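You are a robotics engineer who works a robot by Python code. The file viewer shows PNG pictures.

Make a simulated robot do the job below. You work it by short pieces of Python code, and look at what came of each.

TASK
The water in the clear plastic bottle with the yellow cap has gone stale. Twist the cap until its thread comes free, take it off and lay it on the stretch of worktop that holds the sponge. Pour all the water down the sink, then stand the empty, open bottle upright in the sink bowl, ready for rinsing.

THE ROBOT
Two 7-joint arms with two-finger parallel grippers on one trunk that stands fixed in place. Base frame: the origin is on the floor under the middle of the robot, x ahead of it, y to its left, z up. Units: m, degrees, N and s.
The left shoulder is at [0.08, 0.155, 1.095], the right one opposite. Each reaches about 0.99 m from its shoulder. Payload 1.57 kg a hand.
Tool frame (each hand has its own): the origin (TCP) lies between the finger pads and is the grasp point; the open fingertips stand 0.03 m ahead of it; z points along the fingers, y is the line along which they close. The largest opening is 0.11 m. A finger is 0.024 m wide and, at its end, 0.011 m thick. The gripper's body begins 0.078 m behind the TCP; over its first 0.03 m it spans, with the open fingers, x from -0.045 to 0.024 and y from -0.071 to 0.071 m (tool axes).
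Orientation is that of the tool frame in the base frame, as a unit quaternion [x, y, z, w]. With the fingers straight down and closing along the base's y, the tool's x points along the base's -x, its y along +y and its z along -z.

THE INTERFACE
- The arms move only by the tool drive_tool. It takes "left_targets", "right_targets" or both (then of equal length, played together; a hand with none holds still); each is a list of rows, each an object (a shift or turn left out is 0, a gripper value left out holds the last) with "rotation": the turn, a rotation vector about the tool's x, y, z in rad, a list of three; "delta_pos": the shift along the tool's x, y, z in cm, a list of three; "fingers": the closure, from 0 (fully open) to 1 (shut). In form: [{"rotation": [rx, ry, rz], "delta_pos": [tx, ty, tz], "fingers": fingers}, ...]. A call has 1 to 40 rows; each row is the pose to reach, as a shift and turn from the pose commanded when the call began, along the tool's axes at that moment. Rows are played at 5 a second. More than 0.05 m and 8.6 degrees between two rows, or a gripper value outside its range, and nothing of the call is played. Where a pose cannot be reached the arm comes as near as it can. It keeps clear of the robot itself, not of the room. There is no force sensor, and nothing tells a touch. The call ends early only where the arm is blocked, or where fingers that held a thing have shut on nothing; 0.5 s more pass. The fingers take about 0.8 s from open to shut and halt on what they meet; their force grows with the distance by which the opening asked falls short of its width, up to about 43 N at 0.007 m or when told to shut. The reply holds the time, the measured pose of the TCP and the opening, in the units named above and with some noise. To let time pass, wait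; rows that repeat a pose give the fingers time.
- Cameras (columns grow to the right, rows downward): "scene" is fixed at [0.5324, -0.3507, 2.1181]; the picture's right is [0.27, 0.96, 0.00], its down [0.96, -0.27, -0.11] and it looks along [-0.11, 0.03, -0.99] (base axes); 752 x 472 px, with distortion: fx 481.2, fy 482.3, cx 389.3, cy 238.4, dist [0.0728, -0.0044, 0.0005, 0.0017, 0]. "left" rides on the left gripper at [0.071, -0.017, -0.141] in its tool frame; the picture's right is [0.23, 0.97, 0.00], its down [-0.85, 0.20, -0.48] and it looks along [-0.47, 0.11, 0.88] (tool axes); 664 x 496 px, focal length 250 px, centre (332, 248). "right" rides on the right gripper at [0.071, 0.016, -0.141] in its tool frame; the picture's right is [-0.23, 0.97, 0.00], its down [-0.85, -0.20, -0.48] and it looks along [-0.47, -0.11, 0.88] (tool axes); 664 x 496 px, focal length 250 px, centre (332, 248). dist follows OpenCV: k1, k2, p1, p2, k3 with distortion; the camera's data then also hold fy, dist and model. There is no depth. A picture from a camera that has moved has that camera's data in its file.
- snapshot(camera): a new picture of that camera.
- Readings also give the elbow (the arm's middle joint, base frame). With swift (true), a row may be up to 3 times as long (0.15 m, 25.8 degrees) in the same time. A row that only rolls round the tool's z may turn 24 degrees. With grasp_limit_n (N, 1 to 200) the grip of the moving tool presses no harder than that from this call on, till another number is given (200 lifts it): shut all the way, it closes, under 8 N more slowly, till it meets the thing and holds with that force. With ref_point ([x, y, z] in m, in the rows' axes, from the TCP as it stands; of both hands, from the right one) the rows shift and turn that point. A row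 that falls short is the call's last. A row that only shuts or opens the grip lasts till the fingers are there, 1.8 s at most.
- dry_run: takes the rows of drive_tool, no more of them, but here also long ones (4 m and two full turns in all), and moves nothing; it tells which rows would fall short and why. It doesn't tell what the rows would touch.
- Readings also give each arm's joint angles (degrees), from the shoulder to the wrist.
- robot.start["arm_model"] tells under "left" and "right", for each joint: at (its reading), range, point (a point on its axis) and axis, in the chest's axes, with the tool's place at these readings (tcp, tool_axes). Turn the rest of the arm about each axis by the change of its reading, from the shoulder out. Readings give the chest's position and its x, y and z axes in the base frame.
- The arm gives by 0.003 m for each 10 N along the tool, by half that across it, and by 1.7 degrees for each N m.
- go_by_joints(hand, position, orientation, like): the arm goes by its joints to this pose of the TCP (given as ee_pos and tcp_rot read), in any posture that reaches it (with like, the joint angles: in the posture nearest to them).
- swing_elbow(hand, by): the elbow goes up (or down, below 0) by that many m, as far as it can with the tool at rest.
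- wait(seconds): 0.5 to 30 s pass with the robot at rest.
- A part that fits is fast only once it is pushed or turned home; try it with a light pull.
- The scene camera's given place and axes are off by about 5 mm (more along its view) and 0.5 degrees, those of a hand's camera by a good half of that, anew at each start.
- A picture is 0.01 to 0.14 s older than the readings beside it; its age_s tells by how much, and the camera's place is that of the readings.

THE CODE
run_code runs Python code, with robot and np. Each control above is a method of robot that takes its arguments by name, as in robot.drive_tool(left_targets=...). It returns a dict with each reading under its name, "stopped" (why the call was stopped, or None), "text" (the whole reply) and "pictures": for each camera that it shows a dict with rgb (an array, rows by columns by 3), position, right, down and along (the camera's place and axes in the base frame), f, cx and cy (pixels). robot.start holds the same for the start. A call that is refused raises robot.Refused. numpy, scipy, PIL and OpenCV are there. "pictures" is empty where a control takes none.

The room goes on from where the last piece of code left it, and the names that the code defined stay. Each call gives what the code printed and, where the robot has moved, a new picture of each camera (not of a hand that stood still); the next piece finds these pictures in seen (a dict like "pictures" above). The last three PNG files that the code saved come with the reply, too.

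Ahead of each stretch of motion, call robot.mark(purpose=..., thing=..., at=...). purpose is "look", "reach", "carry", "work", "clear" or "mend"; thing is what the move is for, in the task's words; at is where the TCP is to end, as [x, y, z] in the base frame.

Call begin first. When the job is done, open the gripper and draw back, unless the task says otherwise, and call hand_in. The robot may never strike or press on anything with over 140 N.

Request:
begin()

```text
The code runs in /workdir/runs/start0.
t: 0.0
left_ee_pos: [0.4343, -0.009, 1.3441]
left_tcp_rot: [0.0, 1.0, 0.0, -0.001]
left_gripper_width: 0.1102
left_joint angles: [-30.6, 6.7, 4.2, 77.0, -8.2, 101.5, 33.5]
left_elbow: [0.1517, 0.1728, 1.4832]
right_ee_pos: [0.0871, -0.4813, 1.3515]
right_tcp_rot: [0.0, 1.0, 0.0, 0.0]
right_gripper_width: 0.1099
right_joint angles: [81.9, -16.2, -4.2, 85.8, -1.8, 101.2, -86.6]
right_elbow: [0.0683, -0.1447, 1.4884]
chest position: [0.0822, 0.0008, 1.0936]
chest axes: [[1.0, 0.0, -0.0017], [0.0, 1.0, 0.0006], [0.0017, -0.0006, 1.0]]
at 0 s; pictures: scene, right, left
```

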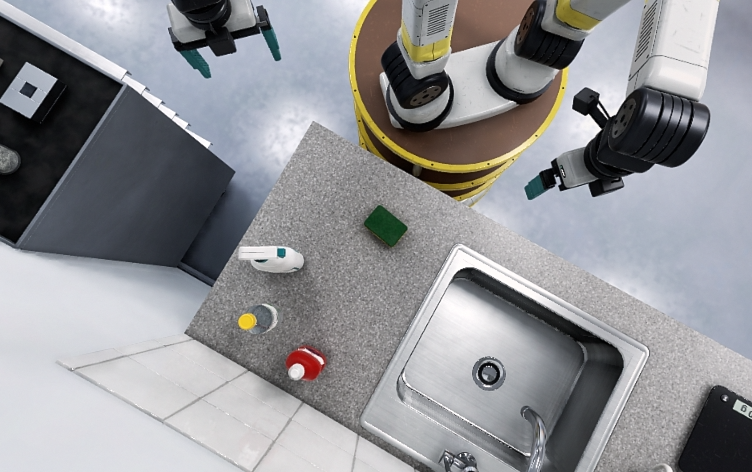

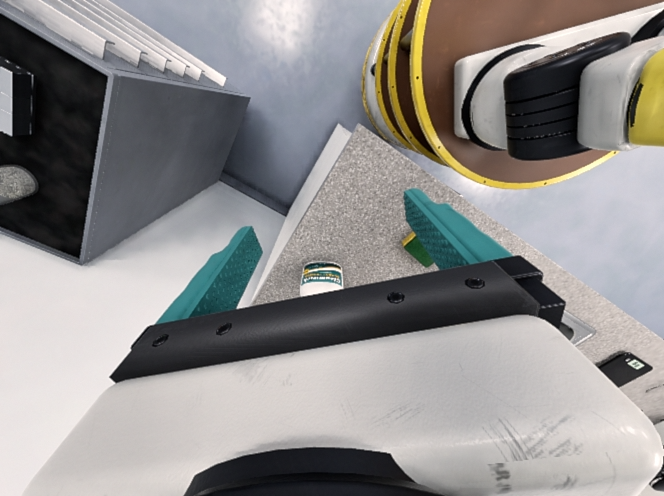

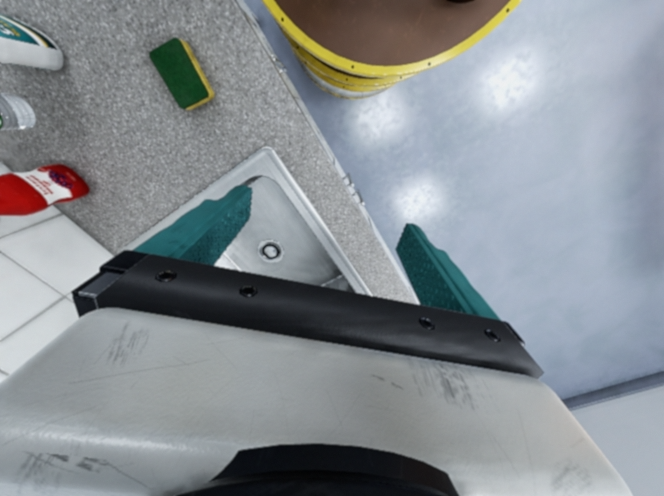

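```python
import numpy as np, cv2, json
from PIL import Image
S=robot.start
print(S.keys())
for k,v in S['pictures'].items():
    print(k,{a:(b if a!='rgb' else b.shape) for a,b in v.items()})
print(json.dumps(S['arm_model'],default=str))
print([m for m in dir(robot) if not m.startswith('_')])
def crop(p,box,s,name):
    im=Image.fromarray(p['rgb']).crop(box); im=im.resize((im.width*s,im.height*s),Image.BICUBIC); im.save(name)
crop(S['pictures']['scene'],(180,180,430,420),4,'a.png')
crop(S['pictures']['scene'],(340,220,680,472),3,'b.png')
crop(S['pictures']['left'],(0,0,400,320),3,'c.png')
```

```text
dict_keys(['stopped', 'text', 't', 'left_ee_pos', 'left_tcp_rot', 'left_gripper_width', 'left_joint angles', 'left_elbow', 'right_ee_pos', 'right_tcp_rot', 'right_gripper_width', 'right_joint angles', 'right_elbow', 'chest position', 'chest axes', 'pictures', 'arm_model'])
scene {'position': array([ 0.5324, -0.3507,  2.1181]), 'right': array([0.2678, 0.9635, 0.    ]), 'down': array([ 0.9576, -0.2661, -0.1107]), 'along': array([-0.1067,  0.0296, -0.9939]), 'f': 481.2, 'cx': 389.3, 'cy': 238.4, 'fy': 482.3, 'dist': array([ 0.0728, -0.0044,  0.0005,  0.0017,  0.    ]), 'model': 'radial', 'age_s': 0.116, 'rgb': (472, 752, 3)}
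right {'position': array([ 0.0169, -0.4642,  1.4903]), 'right': array([ 2.268e-01,  9.740e-01, -9.000e-04]), 'down': array([ 0.8554, -0.1987,  0.4783]), 'along': array([ 0.4656, -0.1093, -0.8783]), 'f': 250.3, 'cx': 332.0, 'cy': 248.0, 'age_s': 0.048, 'rgb': (496, 664, 3)}
left {'position': array([ 0.3642, -0.0236,  1.4857]), 'right': array([-2.264e-01,  9.741e-01,  5.000e-04]), 'down': array([0.8563, 0.1988, 0.4767]), 'along': array([ 0.4643,  0.1083, -0.8791]), 'f': 250.3, 'cx': 332.0, 'cy': 248.0, 'age_s': 0.037, 'rgb': (496, 664, 3)}
{"left": {"at": [-30.57, 6.72, 4.23, 76.97, -8.2, 101.45, 33.52], "range": [[-129.0, 129.0], [-84.0, 118.0], [-147.0, 147.0], [2.0, 147.0], [-164.0, 164.0], [-115.0, 115.0], [-172.0, 172.0]], "point": [[-0.0016, 0.1317, -0.1479], [-0.0019, 0.1557, 0.0002], [0.0098, 0.1675, 0.1166], [0.0684, 0.1727, 0.3876], [0.1559, 0.1213, 0.4473], [0.349, -0.0067, 0.4948], [0.3492, -0.0068, 0.4248]], "axis": [[-0.0017, 0.1599, 0.9871], [0.5088, 0.8499, -0.1368], [-0.099, -0.1001, -0.99], [0.5705, 0.8095, -0.1389], [-0.8166, 0.5411, -0.2008], [0.5522, 0.8337, 0.0008], [-0.0024, 0.0007, 1.0]], "slides": [false, false, false, false, false, false, false], "tcp": [0.3496, -0.0069, 0.2518], "tool_axes": [[-1.0, 0.0, -0.0024], [0.0, 1.0, -0.0007], [0.0024, -0.0007, -1.0]]}, "right": {"at": [81.92, -16.17, -4.24, 85.79, -1.8, 101.18, -86.58], "range": [[-129.0, 129.0], [-84.0, 118.0], [-147.0, 147.0], [2.0, 147.0], [-164.0, 164.0], [-115.0, 115.0], [-172.0, 172.0]], "point": [[-0.0016, -0.1305, -0.1477], [-0.0019, -0.1543, 0.0004], [-0.0067, -0.1402, 0.1171], [-0.0155, -0.1455, 0.3941], [-0.0108, -0.247, 0.4535], [0.0029, -0.4786, 0.4996], [0.0031, -0.4787, 0.4296]], "axis": [[0.0017, 0.1587, -0.9873], [0.99, 0.1388, 0.024], [-0.0408, 0.1198, 0.992], [0.9973,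 0.0657, 0.0331], [0.0581, -0.9792, 0.1947], [0.9982, 0.0597, 0.0023], [0.0024, -0.0006, -1.0]], "slides": [false, false, false, false, false, false, false], "tcp": [0.0035, -0.4788, 0.2566], "tool_axes": [[-1.0, -0.0001, -0.0024], [-0.0001, 1.0, -0.0006], [0.0024, -0.0006, -1.0]]}}
['Refused', 'start']
at 0 s; pictures: a.png, b.png, c.png
```

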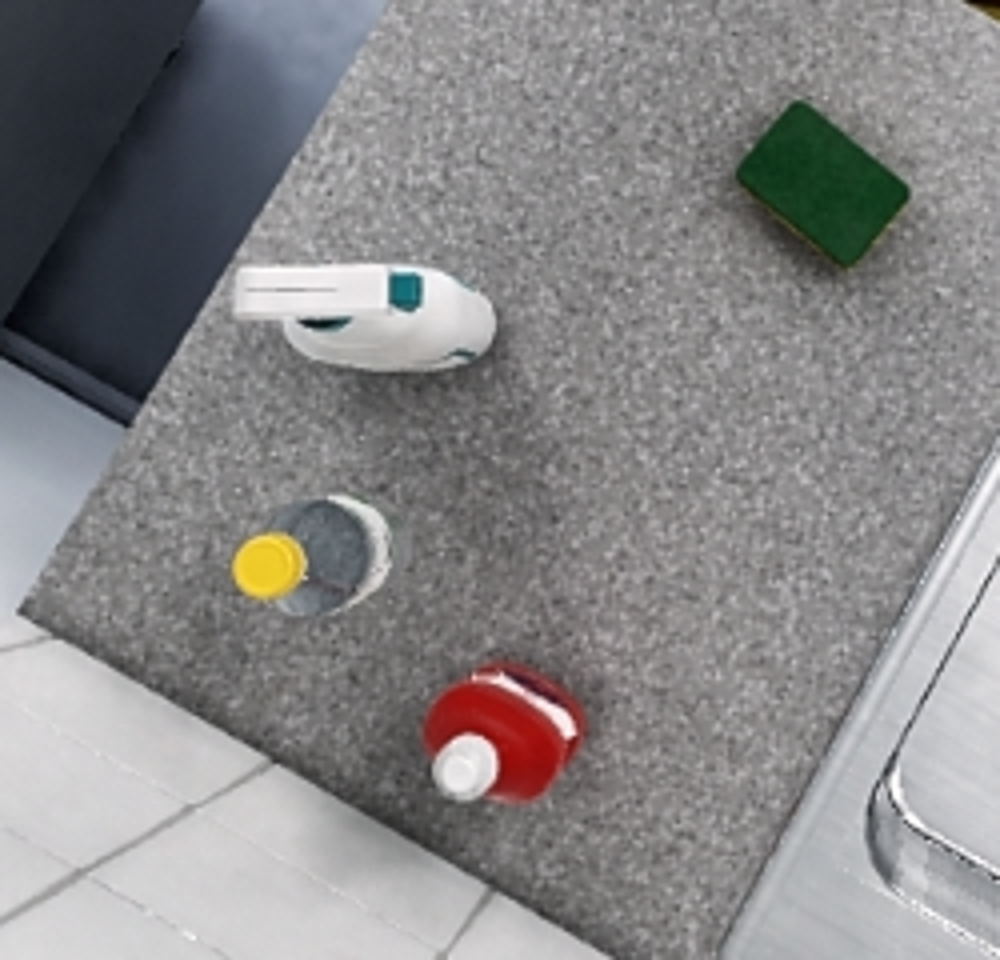

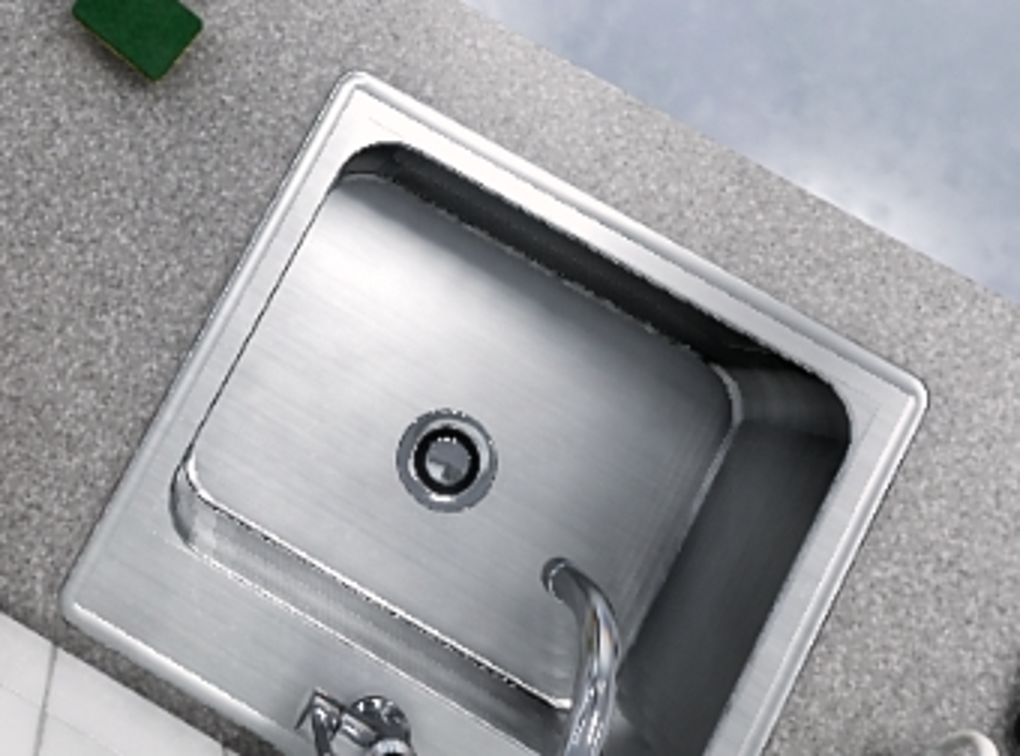

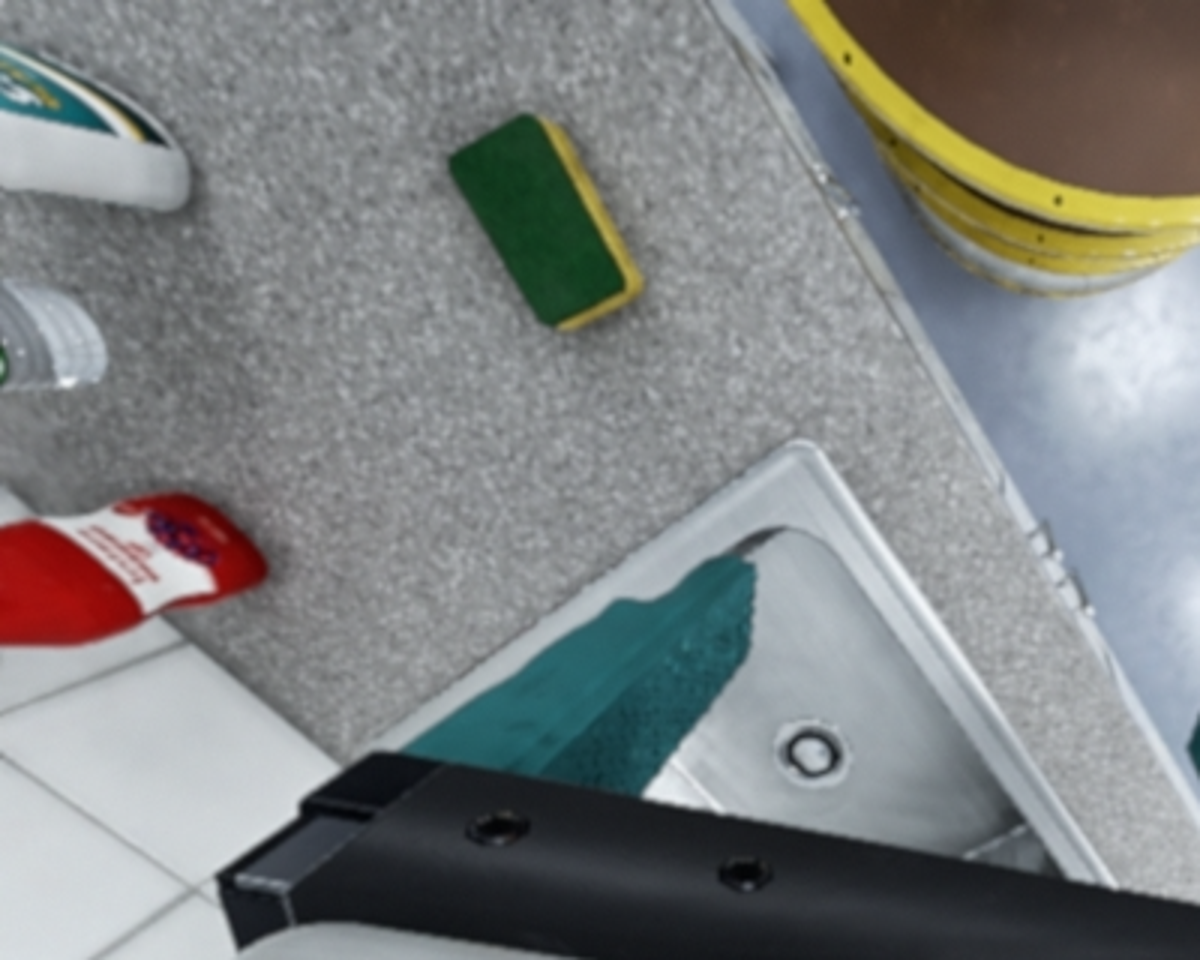

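```python
from scipy.spatial.transform import Rotation as Rot, Slerp
np.set_printoptions(precision=4,suppress=True,linewidth=150)
def ray(p,uv):
    if 'dist' in p:
        K=np.array([[p['f'],0,p['cx']],[0,p.get('fy',p['f']),p['cy']],[0,0,1]])
        x,y=cv2.undistortPoints(np.array([[uv]],float),K,np.array(p['dist']))[0,0]
    else:
        x,y=(uv[0]-p['cx'])/p['f'],(uv[1]-p['cy'])/p['f']
    d=np.array(p['along'])+x*np.array(p['right'])+y*np.array(p['down'])
    return np.array(p['position']),d/np.linalg.norm(d)
def onz(p,uv,z):
    o,d=ray(p,uv); return o+d*(z-o[2])/d[2]
def tri(*obs):
    A=np.zeros((3,3));b=np.zeros(3);rs=[ray(p,uv) for p,uv in obs]
    for o,d in rs:
        M=np.eye(3)-np.outer(d,d);A+=M;b+=M@o
    X=np.linalg.solve(A,b)
    return X,[round(float(np.linalg.norm(np.cross(X-o,d))),4) for o,d in rs]
def proj(p,X):
    X=np.atleast_2d(np.array(X,float))-p['position']
    c=np.stack([X@p['right'],X@p['down'],X@p['along']],1)
    K=np.array([[p['f'],0,p['cx']],[0,p.get('fy',p['f']),p['cy']],[0,0,1]])
    uv,_=cv2.projectPoints(c,np.zeros(3),np.zeros(3),K,np.array(p.get('dist',np.zeros(5)),float))
    return uv[:,0]
sc,L0,R0=S['pictures']['scene'],S['pictures']['left'],S['pictures']['right']
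print('drain',tri((sc,(340+446/3,220+459/3)),(L0,(813/3,754/3))))
print('sink corner',tri((sc,(340+354/3,220+72/3)),(L0,(803/3,438/3))))
print('sponge1',tri((sc,(180+737/4,180+176/4)),(L0,(448/3,160/3))))
print('sponge2',tri((sc,(180+797/4,180+99/4)),(L0,(532/3,112/3))))
print('sponge3',tri((sc,(180+912/4,180+191/4)),(L0,(626/3,287/3))))
print('sponge4',tri((sc,(180+846/4,180+266/4)),(L0,(548/3,327/3))))
print('counter corner',tri((sc,(313,121)),(R0,(358,124))))
crop(R0,(230,100,480,320),4,'a.png')
crop(sc,(0,0,752,472),2,'b.png')
```

```text
drain (array([ 0.8255, -0.1381,  0.7213]), [0.005, 0.005])
sink corner (array([ 0.4612, -0.1481,  0.8864]), [0.0001, 0.0001])
sponge1 (array([ 0.3497, -0.3664,  0.9187]), [0.0021, 0.0021])
sponge2 (array([ 0.3134, -0.3167,  0.9173]), [0.0009, 0.0009])
sponge3 (array([ 0.3905, -0.2625,  0.9189]), [0.0002, 0.0002])
sponge4 (array([ 0.4252, -0.3147,  0.9152]), [0.0008, 0.0008])
counter corner (array([ 0.0524, -0.4202,  0.9025]), [0.0037, 0.0037])
at 0 s; pictures: a.png, b.png
```

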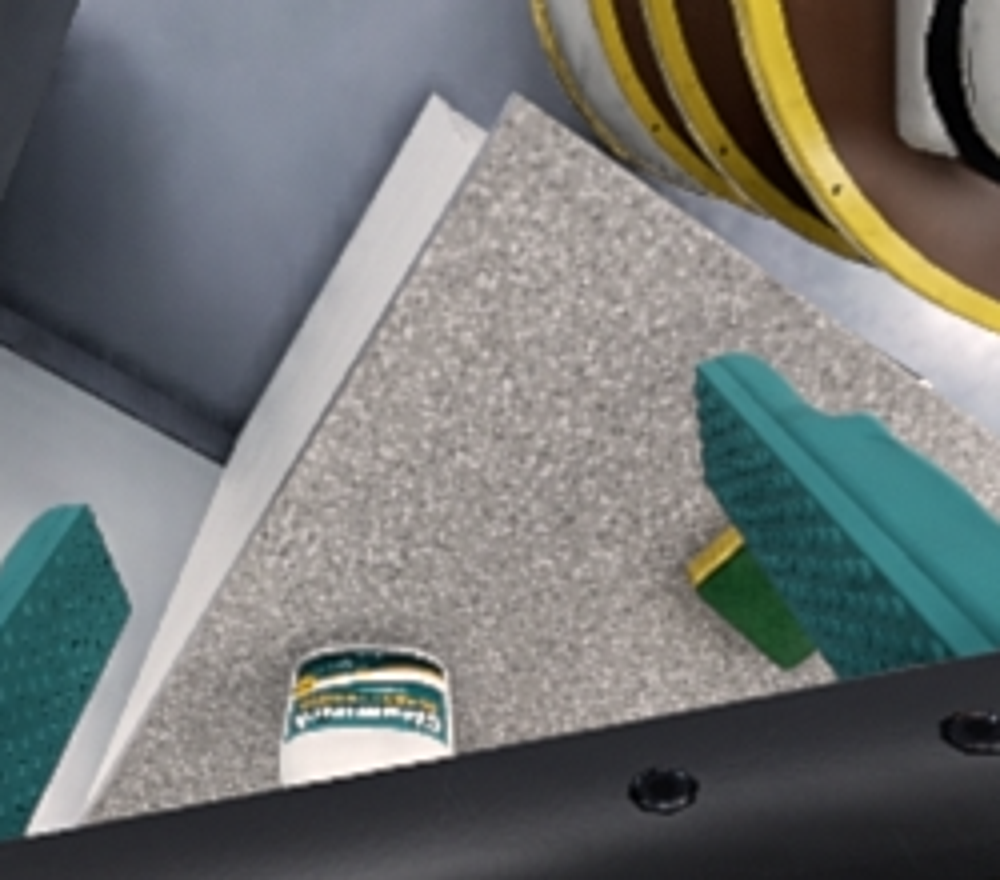

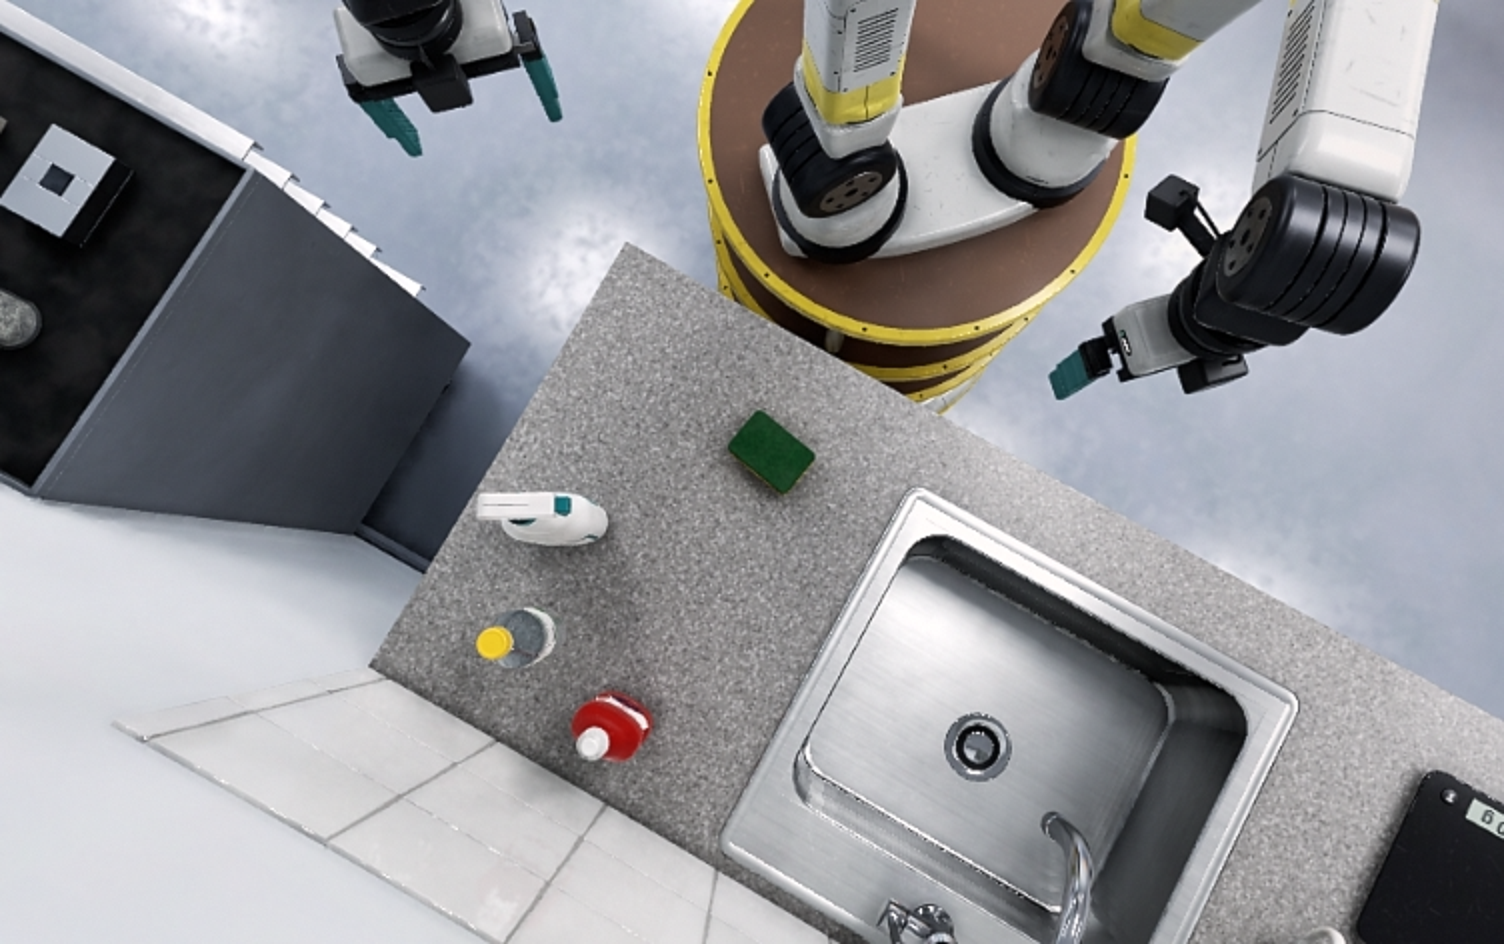

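```python
ZC=0.888
def topview(p,z,xr,yr,res,name):
    xs=np.arange(xr[1],xr[0],-res); ys=np.arange(yr[1],yr[0],-res)
    Y,X=np.meshgrid(ys,xs)
    P=np.stack([X.ravel(),Y.ravel(),np.full(X.size,z)],1)
    uv=proj(p,P).astype(np.float32).reshape(X.shape+(2,))
    im=cv2.remap(p['rgb'],uv[...,0],uv[...,1],cv2.INTER_CUBIC)
    for x in np.arange(np.ceil(xr[0]*10)/10,xr[1],0.1):
        r=int((xr[1]-x)/res); cv2.line(im,(0,r),(im.shape[1],r),(0,160,255),1); cv2.putText(im,'%.1f'%x,(2,r-2),0,0.45,(255,0,0),1)
    for y in np.arange(np.ceil(yr[0]*10)/10,yr[1],0.1):
        c=int((yr[1]-y)/res); cv2.line(im,(c,0),(c,im.shape[0]),(0,160,255),1); cv2.putText(im,'%.1f'%y,(c+2,12),0,0.45,(255,0,0),1)
    Image.fromarray(im).save(name)
topview(sc,ZC,(-0.1,1.25),(-1.05,0.45),0.00125,'a.png')
for n,uv in dict(c1=(313,121),c2=(185,332),front=(752,360),wall=(357,433),s1=(458,243),s2=(651,350),s3=(359,424),b1=(463,263),b2=(630,355),b3=(391,396)).items(): print(n,onz(sc,uv,ZC))
for z in [1.05,1.08,1.1,1.12,1.15]: print(z,'cap',onz(sc,(247,321.5),z),'red cap',onz(sc,(295.5,372.5),z),'spray',onz(sc,(239,253),z),onz(sc,(286,253),z))
print('L base', onz(L0,(107/3,358/3),ZC), onz(L0,(190/3,180/3),ZC), onz(L0,(266/3,570/3),ZC))
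print('sc base', onz(sc,(180+412/4,180+545/4),ZC),onz(sc,(180+497/4,180+322/4),ZC))
```

```text
c1 [ 0.0479 -0.4246  0.888 ]
c2 [ 0.4891 -0.8658  0.888 ]
front [0.9152 0.4454 0.888 ]
wall [ 0.8372 -0.5174  0.888 ]
s1 [ 0.4589 -0.1475  0.888 ]
s2 [0.8355 0.2288 0.888 ]
s3 [ 0.8186 -0.5073  0.888 ]
b1 [ 0.5114 -0.1498  0.888 ]
b2 [0.8342 0.1768 0.888 ]
b3 [ 0.7768 -0.4145  0.888 ]
1.05 cap [ 0.5096 -0.6659  1.05  ] red cap [ 0.6425 -0.5909  1.05  ] spray [ 0.3598 -0.6481  1.05  ] [ 0.3876 -0.5486  1.05  ]
1.08 cap [ 0.5102 -0.657   1.08  ] red cap [ 0.6394 -0.5841  1.08  ] spray [ 0.3647 -0.6398  1.08  ] [ 0.3917 -0.5431  1.08  ]
1.1 cap [ 0.5106 -0.6511  1.1   ] red cap [ 0.6373 -0.5796  1.1   ] spray [ 0.3679 -0.6342  1.1   ] [ 0.3944 -0.5393  1.1   ]
1.12 cap [ 0.5111 -0.6452  1.12  ] red cap [ 0.6353 -0.5751  1.12  ] spray [ 0.3711 -0.6286  1.12  ] [ 0.3971 -0.5356  1.12  ]
1.15 cap [ 0.5117 -0.6364  1.15  ] red cap [ 0.6322 -0.5684  1.15  ] spray [ 0.376  -0.6203  1.15  ] [ 0.4012 -0.5301  1.15  ]
L base [ 0.5195 -0.6332  0.888 ] [ 0.3952 -0.5483  0.888 ] [ 0.6576 -0.5577  0.888 ]
sc base [ 0.518  -0.6244  0.888 ] [ 0.3967 -0.5386  0.888 ]
at 0 s; pictures: a.png
```

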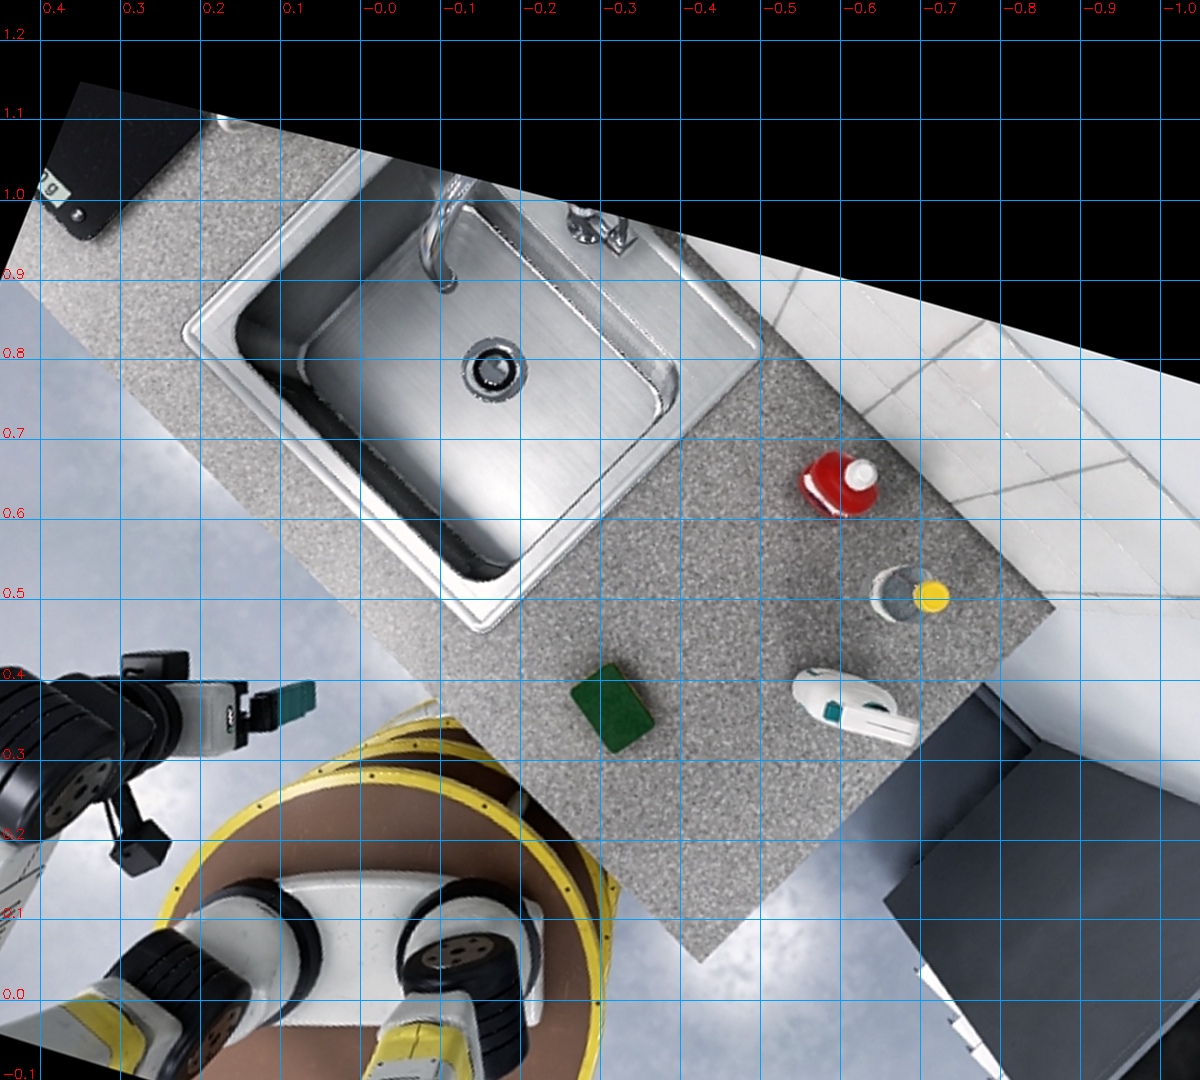

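```python
AM=S['arm_model']; CP=np.array(S['chest position']); CA=np.array(S['chest axes']).T
def fk(h,q):
    m=AM[h]; R=np.eye(3); t=np.zeros(3); pts=[]; axs=[]
    for i in range(7):
        a=np.array(m['axis'][i]);a/=np.linalg.norm(a); p=np.array(m['point'][i])
        pts.append(CP+CA@(R@p+t)); axs.append(CA@R@a)
        Ri=Rot.from_rotvec(a*np.radians(q[i]-m['at'][i])).as_matrix()
        t=t+R@(p-Ri@p); R=R@Ri
    return CP+CA@(R@np.array(m['tcp'])+t), Rot.from_matrix(CA@R@np.array(m['tool_axes']).T), np.array(pts), np.array(axs)
def ik(h,p,R,q0,it=100):
    q=np.array(q0,float); rg=np.array(AM[h]['range'])
    for _ in range(it):
        pp,RR,pts,axs=fk(h,q)
        e=np.r_[p-pp,0.3*(R*RR.inv()).as_rotvec()]
        if np.linalg.norm(e)<1e-5:break
        J=np.vstack([np.cross(axs,pp-pts).T,0.3*axs.T])
        dq=J.T@np.linalg.solve(J@J.T+1e-4*np.eye(6),e)
        q=np.clip(q+np.degrees(dq)*min(1,0.2/max(1e-9,abs(dq).max())),rg[:,0],rg[:,1])
    return q,np.linalg.norm(e)
DOWN=Rot.from_quat([0,1,0,0])
def Rz(a): return Rot.from_euler('z',a,degrees=True)
def ori(yaw,tilt,roll=0):
    # fingers point to azimuth yaw, 'tilt' deg below level, camera underneath at roll 0
    return Rz(yaw)*Rot.from_euler('y',-(90-tilt),degrees=True)*DOWN*Rz(roll)
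cmd={h:[np.array(S[h+'_ee_pos']),Rot.from_quat(S[h+'_tcp_rot'])] for h in('left','right')}
def rows(h,poses,frm=None):
    p0,R0_=frm or cmd[h]; out=[]
    for P in poses:
        r={'delta_pos':(R0_.inv().apply(P[0]-p0)*100).tolist(),'rotation':(R0_.inv()*P[1]).as_rotvec().tolist()}
        if len(P)>2 and P[2] is not None: r['fingers']=float(P[2])
        out.append(r)
    return out
def ease(n,a=0.25):
    t=np.arange(1,n+1)/n; v=1/(1-a)
    return np.where(t<a,v*t*t/(2*a),np.where(t>1-a,1-v*(1-t)**2/(2*a),v*(t-a/2)))
def bez(P,s):
    P=[np.array(p,float) for p in P]
    while len(P)>1: P=[(1-s)*a+s*b for a,b in zip(P[:-1],P[1:])]
    return P[0]
def slerp(A,B,s): return Rot.from_rotvec((B*A.inv()).as_rotvec()*s)*A
def show(r):
    print('t',r['t'],'stopped',r['stopped'])
    for h in('left','right'):
        if h+'_ee_pos' in r:
            print(h,r[h+'_ee_pos'],'err mm',(np.array(r[h+'_ee_pos'])-cmd[h][0])*1000,'rot err',np.degrees((Rot.from_quat(r[h+'_tcp_rot'])*cmd[h][1].inv()).as_rotvec()).round(2),'w',r[h+'_gripper_width'],r[h+'_joint angles'],'elbow',r[h+'_elbow'])
def drive(left=None,right=None,**kw):
    global last
    a={}
    if left: a['left_targets']=rows('left',left)
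    if right: a['right_targets']=rows('right',right)
    r=robot.drive_tool(**a,**kw); last=r
    if left: cmd['left']=[np.array(left[-1][0]),left[-1][1]]
    if right: cmd['right']=[np.array(right[-1][0]),right[-1][1]]
    show(r)
    if r['stopped']: print(r['text'])
    return r
def dry(left=None,right=None,**kw):
    a={}
    if left: a['left_targets']=rows('left',left)
    if right: a['right_targets']=rows('right',right)
    r=robot.dry_run(**a,**kw); print(r['text']); return r
U=np.array([1,1,0])/2**.5; V=np.array([1,-1,0])/2**.5; Z=np.array([0,0,1.])
def uvz(u,v,z): return U*u+V*v+Z*z
def chain(h,poses,q):
    p,R,_,_=fk(h,q)
    for P in poses:
        for s in np.linspace(0,1,12)[1:]:
            q,e=ik(h,p+(P[0]-p)*s,slerp(R,P[1],s),q)
        p,R=P[0],P[1]; print(h,p,q.round(0),round(e,4),'elbow',fk(h,q)[2][3],'wrist',fk(h,q)[2][5])
    return q
H=np.array([0.545,-0.43,1.02]); RL=ori(-72,25); zl=RL.apply([0,0,1])
Lp=[(H-0.12*zl,RL),(H,RL),(uvz(.32,.66,1.03),ori(-45,25)),(uvz(.33,.66,0.98),ori(-45,20,-90)),(uvz(.36,.66,0.99),ori(-45,10,-150)),(uvz(.33,.66,0.98),ori(-45,20,-70)),(uvz(.36,.72,0.96),ori(-45,25)),(uvz(.36,.75,0.825),ori(-45,25))]
chain('left',Lp,S['left_joint angles'])
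Rp=[(np.array([.35,-.58,1.3]),Rz(-60)*DOWN),(np.array([.512,-.655,1.2]),Rz(-120)*DOWN),(np.array([.512,-.655,1.09]),Rz(-120)*DOWN),(np.array([.545,-.43,1.12]),Rz(-195)*DOWN)]
chain('right',Rp,S['right_joint angles'])
dry(left=Lp); dry(right=Rp)
def handcam(h,p,R):
    s=1 if h=='left' else -1
    P0=S['pictures'][h]; Rs=Rot.from_quat(S[h+'_tcp_rot']); T=R*Rs.inv()
    return dict(position=p+T.apply(P0['position']-np.array(S[h+'_ee_pos'])),right=T.apply(P0['right']),down=T.apply(P0['down']),along=T.apply(P0['along']),f=250.3,cx=332,cy=248)
print(proj(handcam('left',*Lp[0]),[[.513,-.66,.888],[.513,-.66,1.08]]))
print(proj(handcam('right',*Rp[1]),[[.513,-.66,.888],[.513,-.66,1.08]]))
crop(sc,(500,60,740,230),5,'a.png'); crop(sc,(150,0,300,90),6,'b.png')
```

```text
left [ 0.5114 -0.3266  1.0707] [  4.  48.  57. 116.   9. -14. -59.] 0.0 elbow [0.3889 0.1873 1.337 ] wrist [ 0.4433 -0.1171  1.1734]
left [ 0.545 -0.43   1.02 ] [-12.  60.  48.  97.  10. -13. -61.] 0.0 elbow [0.4191 0.0854 1.2823] wrist [ 0.4769 -0.2205  1.1227]
left [ 0.693  -0.2404  1.03  ] [  3.  51.  43. 104.  16. -23. -56.] 0.0 elbow [0.4037 0.1804 1.3179] wrist [ 0.5372 -0.0847  1.1327]
left [ 0.7    -0.2333  0.98  ] [ 21.  84.  74. 105.  24. -39. -13.] 0.0 elbow [0.4587 0.2657 1.1084] wrist [ 0.5385 -0.0719  1.0631]
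left [ 0.7212 -0.2121  0.99  ] [ 27. 111.  95. 104.  21. -40.  15.] 0.0 elbow [0.4235 0.2677 0.9353] wrist [ 0.552  -0.0429  1.0322]
left [ 0.7    -0.2333  0.98  ] [ 19.  77.  68. 105.  19. -36. -22.] 0.0 elbow [0.4572 0.257  1.1502] wrist [ 0.5385 -0.0719  1.0631]
left [ 0.7637 -0.2546  0.96  ] [ -0.  64.  39.  88.   8. -19. -55.] 0.0 elbow [0.4454 0.1536 1.2423] wrist [ 0.6079 -0.0989  1.0627]
left [ 0.7849 -0.2758  0.825 ] [ -0.  83.  42.  74.  -4. -20. -56.] 0.0 elbow [0.473  0.131  1.1148] wrist [ 0.6291 -0.1201  0.9277]
right [ 0.35 -0.58  1.3 ] [ 69.  13.  23.  62. -11. 100.  11.] 0.0 elbow [ 0.1371 -0.3195  1.4467] wrist [ 0.3499 -0.58    1.543 ]
right [ 0.512 -0.655  1.2  ] [ 47.  52.  16.   8. -22. 114.  73.] 0.0041 elbow [ 0.3158 -0.4182  1.2665] wrist [ 0.5095 -0.6513  1.4413]
right [ 0.512 -0.655  1.09 ] [ 129.  118.  -45.    2. -107.  103. -172.] 1.3138 elbow [-0.1505 -0.3592  0.8497] wrist [-0.3354 -0.5904  0.6632]
right [ 0.545 -0.43   1.12 ] [  14.  118.    6.    2.  -79.  105. -172.] 0.6141 elbow [ 0.4    -0.1926  0.8669] wrist [ 0.7103 -0.249   0.7153]
every row is in reach
every row is in reach
[[280.3974 123.1593]
 [260.2175 227.1649]]
[[334.2131 161.3247]
 [335.4664 193.1151]]
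at 0 s; pictures: scene, a.png, b.png
```

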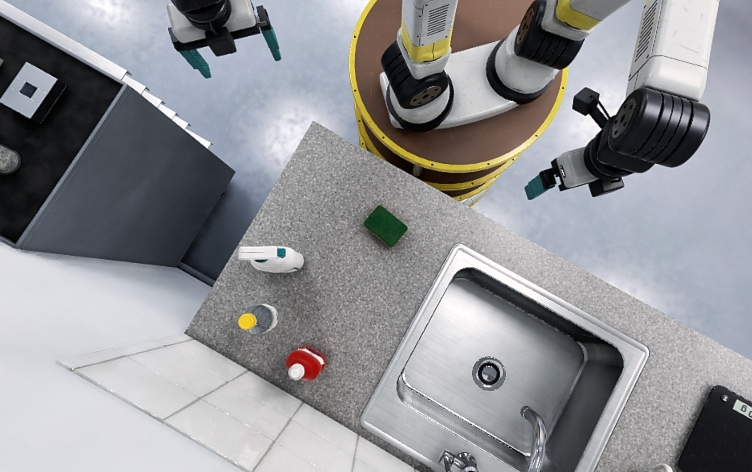

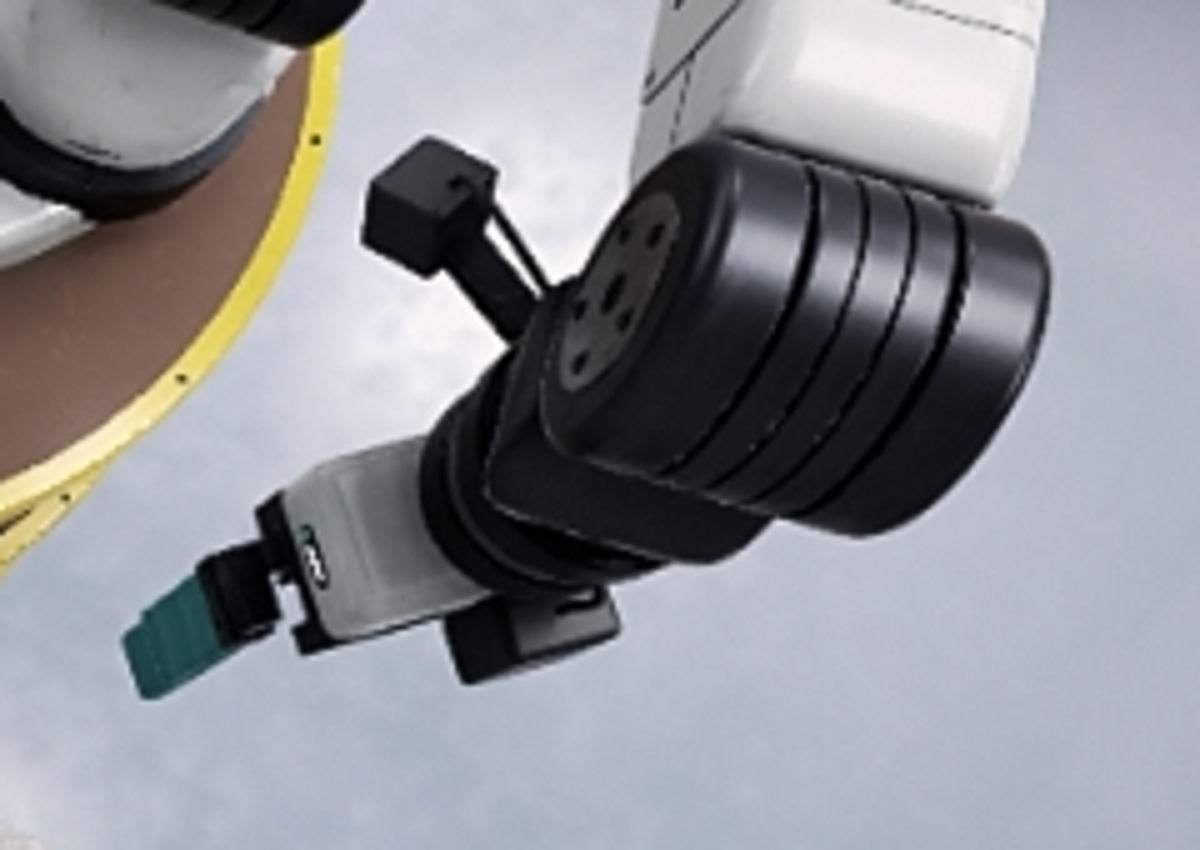

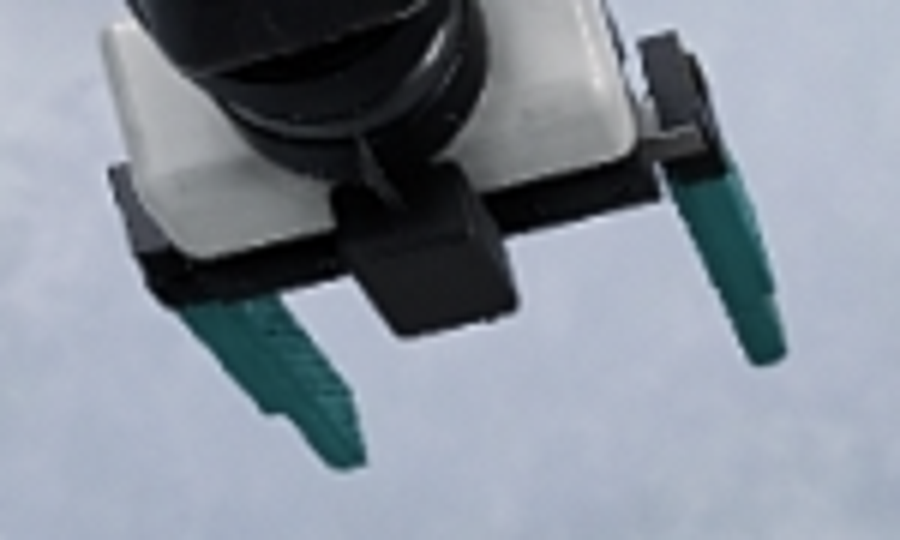

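```python
def fw(w): return float(np.clip(1-w/0.11,0,1))
n=23; ss=ease(n,0.2)
pr0,Rr0=cmd['right']; pl0,Rl0=cmd['left']
hov=np.array([.505,-.62,1.17])
Rpath=[(bez([pr0,[.35,-.49,1.34],[.50,-.53,1.27],hov],s),Rz(-150*s)*Rr0,fw(0.11-0.04*s)) for s in ss]
Lpath=[(pl0+(Lp[0][0]-pl0)*s,slerp(Rl0,RL,s)) for s in ss]
d=dry(left=Lpath,right=Rpath)
if 'every row' in d['text']:
    robot.mark(purpose='reach',thing='clear plastic bottle with the yellow cap',at=hov.tolist())
    r=drive(left=Lpath,right=Rpath)
```

```text
every row is in reach
t 6.3 stopped None
left [0.5096, -0.325, 1.0729] err mm [-1.7923  1.566   2.1858] rot err [ 0.08 -0.32 -0.04] w 0.1102 [4.6, 46.9, 56.7, 116.7, 4.8, -14.2, -54.4] elbow [0.3807, 0.187, 1.345]
right [0.5052, -0.6171, 1.1696] err mm [ 0.2  2.9 -0.4] rot err [0.13 0.39 0.13] w 0.0703 [53.7, 33.6, 20.8, 50.5, -18.6, 91.9, 111.5] elbow [0.2375, -0.3897, 1.3682]
at 6 s; pictures: scene, right, left
```

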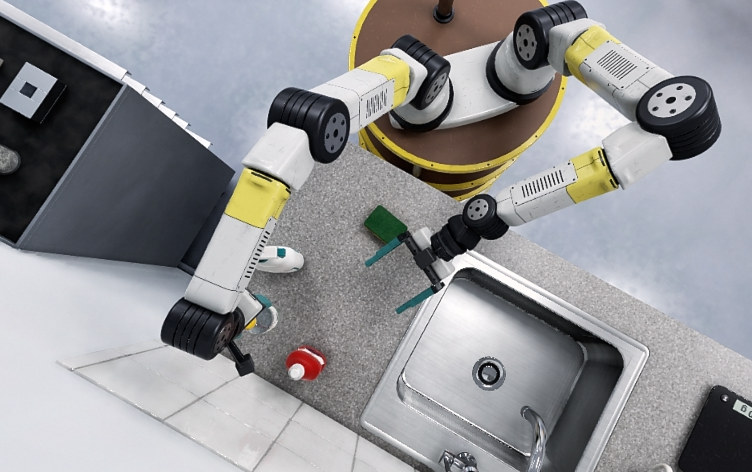

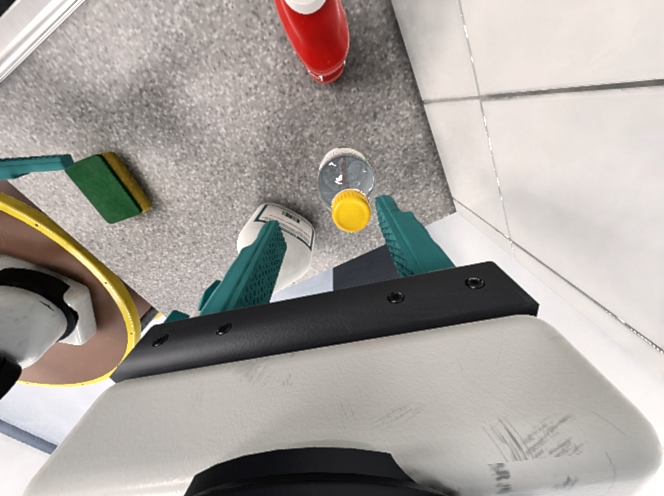

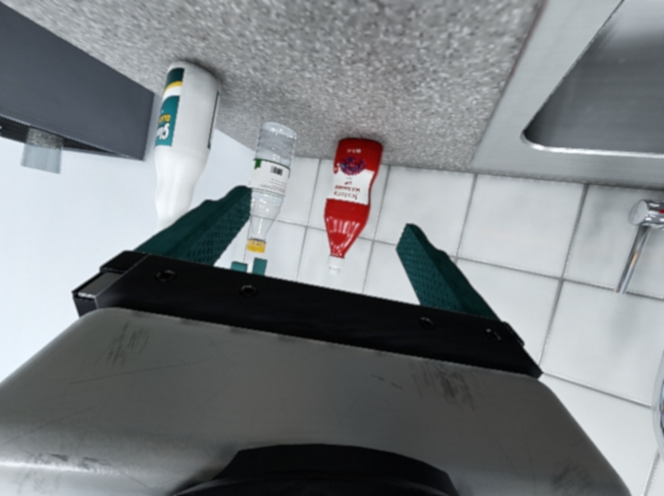

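```python
def snap(c):
    r=robot.snapshot(camera=c); return r['pictures'][c]
rr=robot.snapshot(camera='left'); print(rr['text'])
L1=snap('left');R1=snap('right');S1=snap('scene')
def planeview(p,O,ax,ay,xr,yr,res,name=None,grid=0.01):
    xs=np.arange(xr[0],xr[1],res); ys=np.arange(yr[1],yr[0],-res)
    X,Y=np.meshgrid(xs,ys)
    P=np.array(O)+X.ravel()[:,None]*np.array(ax)+Y.ravel()[:,None]*np.array(ay)
    uv=proj(p,P).astype(np.float32).reshape(X.shape+(2,))
    im=cv2.remap(p['rgb'],uv[...,0],uv[...,1],cv2.INTER_CUBIC)
    for x in np.arange(np.ceil(xr[0]/grid)*grid,xr[1],grid):
        c=int(round((x-xr[0])/res)); cv2.line(im,(c,0),(c,8),(255,0,0),1); cv2.putText(im,'%d'%round(x*1000),(c-10,20),0,0.33,(255,0,0),1)
        for y in np.arange(np.ceil(yr[0]/grid)*grid,yr[1],grid):
            cv2.circle(im,(c,int(round((yr[1]-y)/res))),1,(255,0,0),-1)
    for y in np.arange(np.ceil(yr[0]/grid)*grid,yr[1],grid):
        r=int(round((yr[1]-y)/res)); cv2.putText(im,'%d'%round(y*1000),(2,r+4),0,0.4,(255,0,0),1)
    if name: Image.fromarray(im).save(name)
    return im
crop(R1,(290,135,410,255),8,'a.png')
planeview(L1,[0.513,-0.66,0],[-1,0,0],[0,0,1],(-.08,.08),(.86,1.17),0.0003,'b.png')
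print(tri((sc,(247,321.5)),(R1,(351,213.5))))
```

```text
taken
(array([ 0.5132, -0.6349,  1.136 ]), [0.0056, 0.0056])
at 6 s; pictures: a.png, b.png
```

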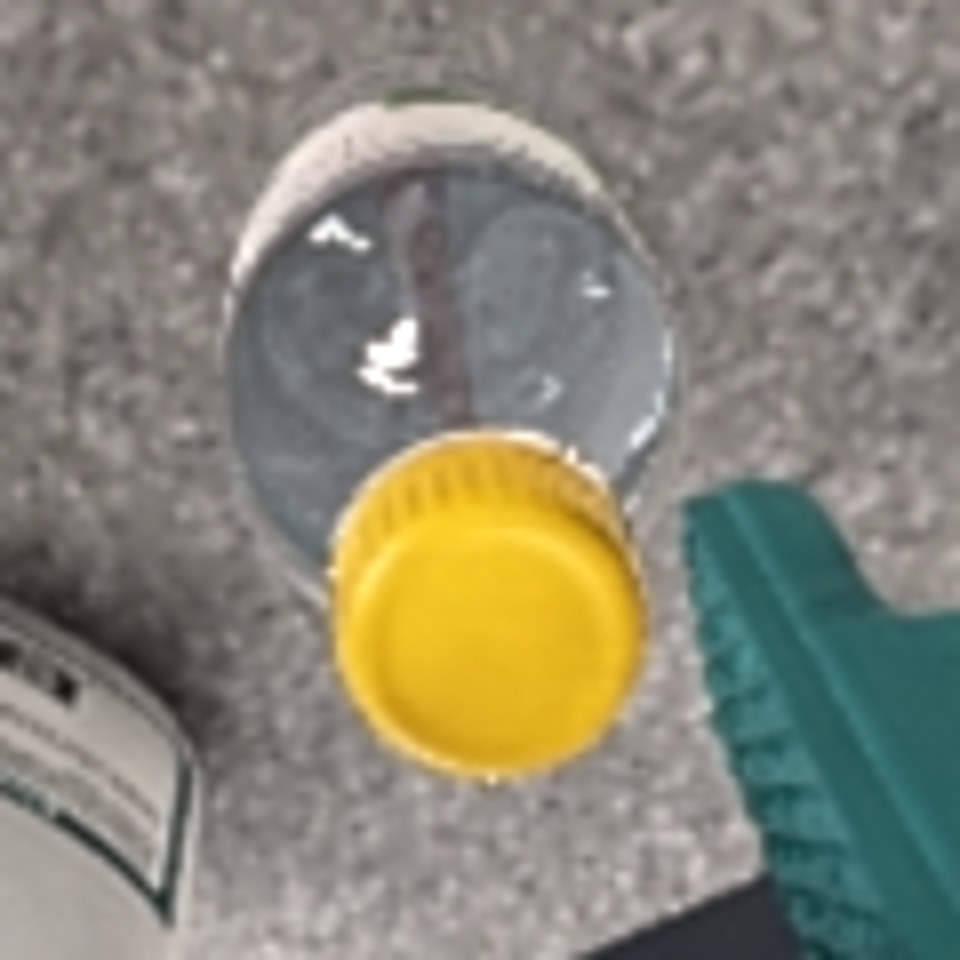

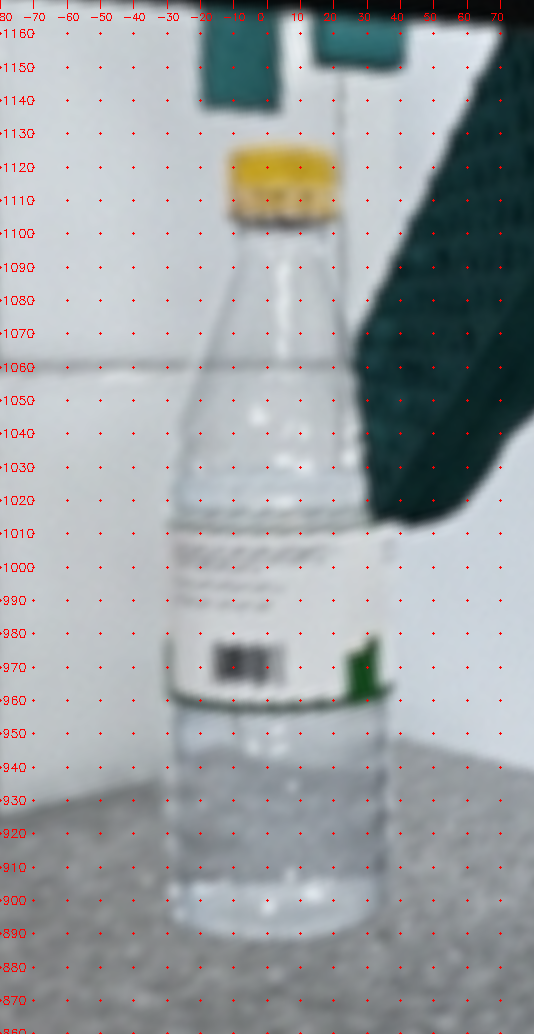

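```python
def avgsnap(c,n=4):
    ps=[snap(c) for _ in range(n)]; p=dict(ps[-1])
    p['rgb']=np.mean([q['rgb'] for q in ps],0).astype(np.uint8)
    for k in('position','right','down','along'): p[k]=np.mean([q[k] for q in ps],0)
    return p
L1=avgsnap('left');R1=avgsnap('right')
print(R1['position'],L1['position'], seen['right']['position'], seen['left']['position'])
capL=proj(L1,[0.513-0.0055,-0.66,1.1235])[0]; capR=(290+492/8-.5,135+638/8-.5)
X,e=tri((L1,capL),(R1,capR)); print(X,e)
print('with scene',tri((L1,capL),(sc,(247,321.5))))
im1=planeview(R1,[0,0,X[2]],[1,0,0],[0,1,0],(.47,.55),(-.68,-.60),0.0001,'a.png')
# the fingertip plane of the right hand, in tool axes
def toolpose_from_cam(h,p):
    P0=S['pictures'][h]; Rs=Rot.from_quat(S[h+'_tcp_rot'])
    M0=np.stack([P0['right'],P0['down'],P0['along']],1); M=np.stack([p['right'],p['down'],p['along']],1)
    T=Rot.from_matrix(M@M0.T); return p['position']-T.apply(P0['position']-np.array(S[h+'_ee_pos'])),T*Rs
for h in('left','right'):
    print(h,Rot.from_quat(S[h+'_tcp_rot']).inv().apply(S['pictures'][h]['position']-np.array(S[h+'_ee_pos'])))
pt,Rt=toolpose_from_cam('right',R1); print(pt)
planeview(R1,pt+Rt.apply([0,0,.03]),Rt.apply([0,1,0]),Rt.apply([1,0,0]),(-.06,.06),(-.04,.04),0.0001,'b.png')
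print('sponge',tri((R1,(64,169)),(L0,(548/3,327/3))),tri((R1,(110,223)),(L0,(532/3,112/3))),tri((R1,(143,212)),(L0,(448/3,160/3))))
print('corner',tri((R1,(456,211)),(sc,(185,332))))
planeview(L1,[0.513,X[1],0],[-1,0,0],[0,0,1],(-.08,.08),(.86,1.17),0.0003,'c.png')
```

```text
[ 0.5753 -0.5972  1.3104] [ 0.4457 -0.1807  1.0664] [ 0.5753 -0.5972  1.3104] [ 0.4457 -0.1807  1.0664]
[ 0.5065 -0.6331  1.1195] [0.0026, 0.0026]
with scene (array([ 0.5084, -0.6451,  1.1216]), [0.0028, 0.0028])
left [ 0.0704 -0.0146 -0.1415]
right [ 0.0702  0.0171 -0.1388]
[ 0.5054 -0.6174  1.1719]
sponge (array([ 0.4148, -0.2835,  0.9798]), [0.0045, 0.0045]) (array([ 0.3171, -0.3029,  0.9416]), [0.0027, 0.0027]) (array([ 0.3509, -0.353 ,  0.9391]), [0.0029, 0.0029])
corner (array([ 0.4847, -0.8789,  0.8492]), [0.0042, 0.0042])
at 6 s; pictures: a.png, b.png, c.png
```

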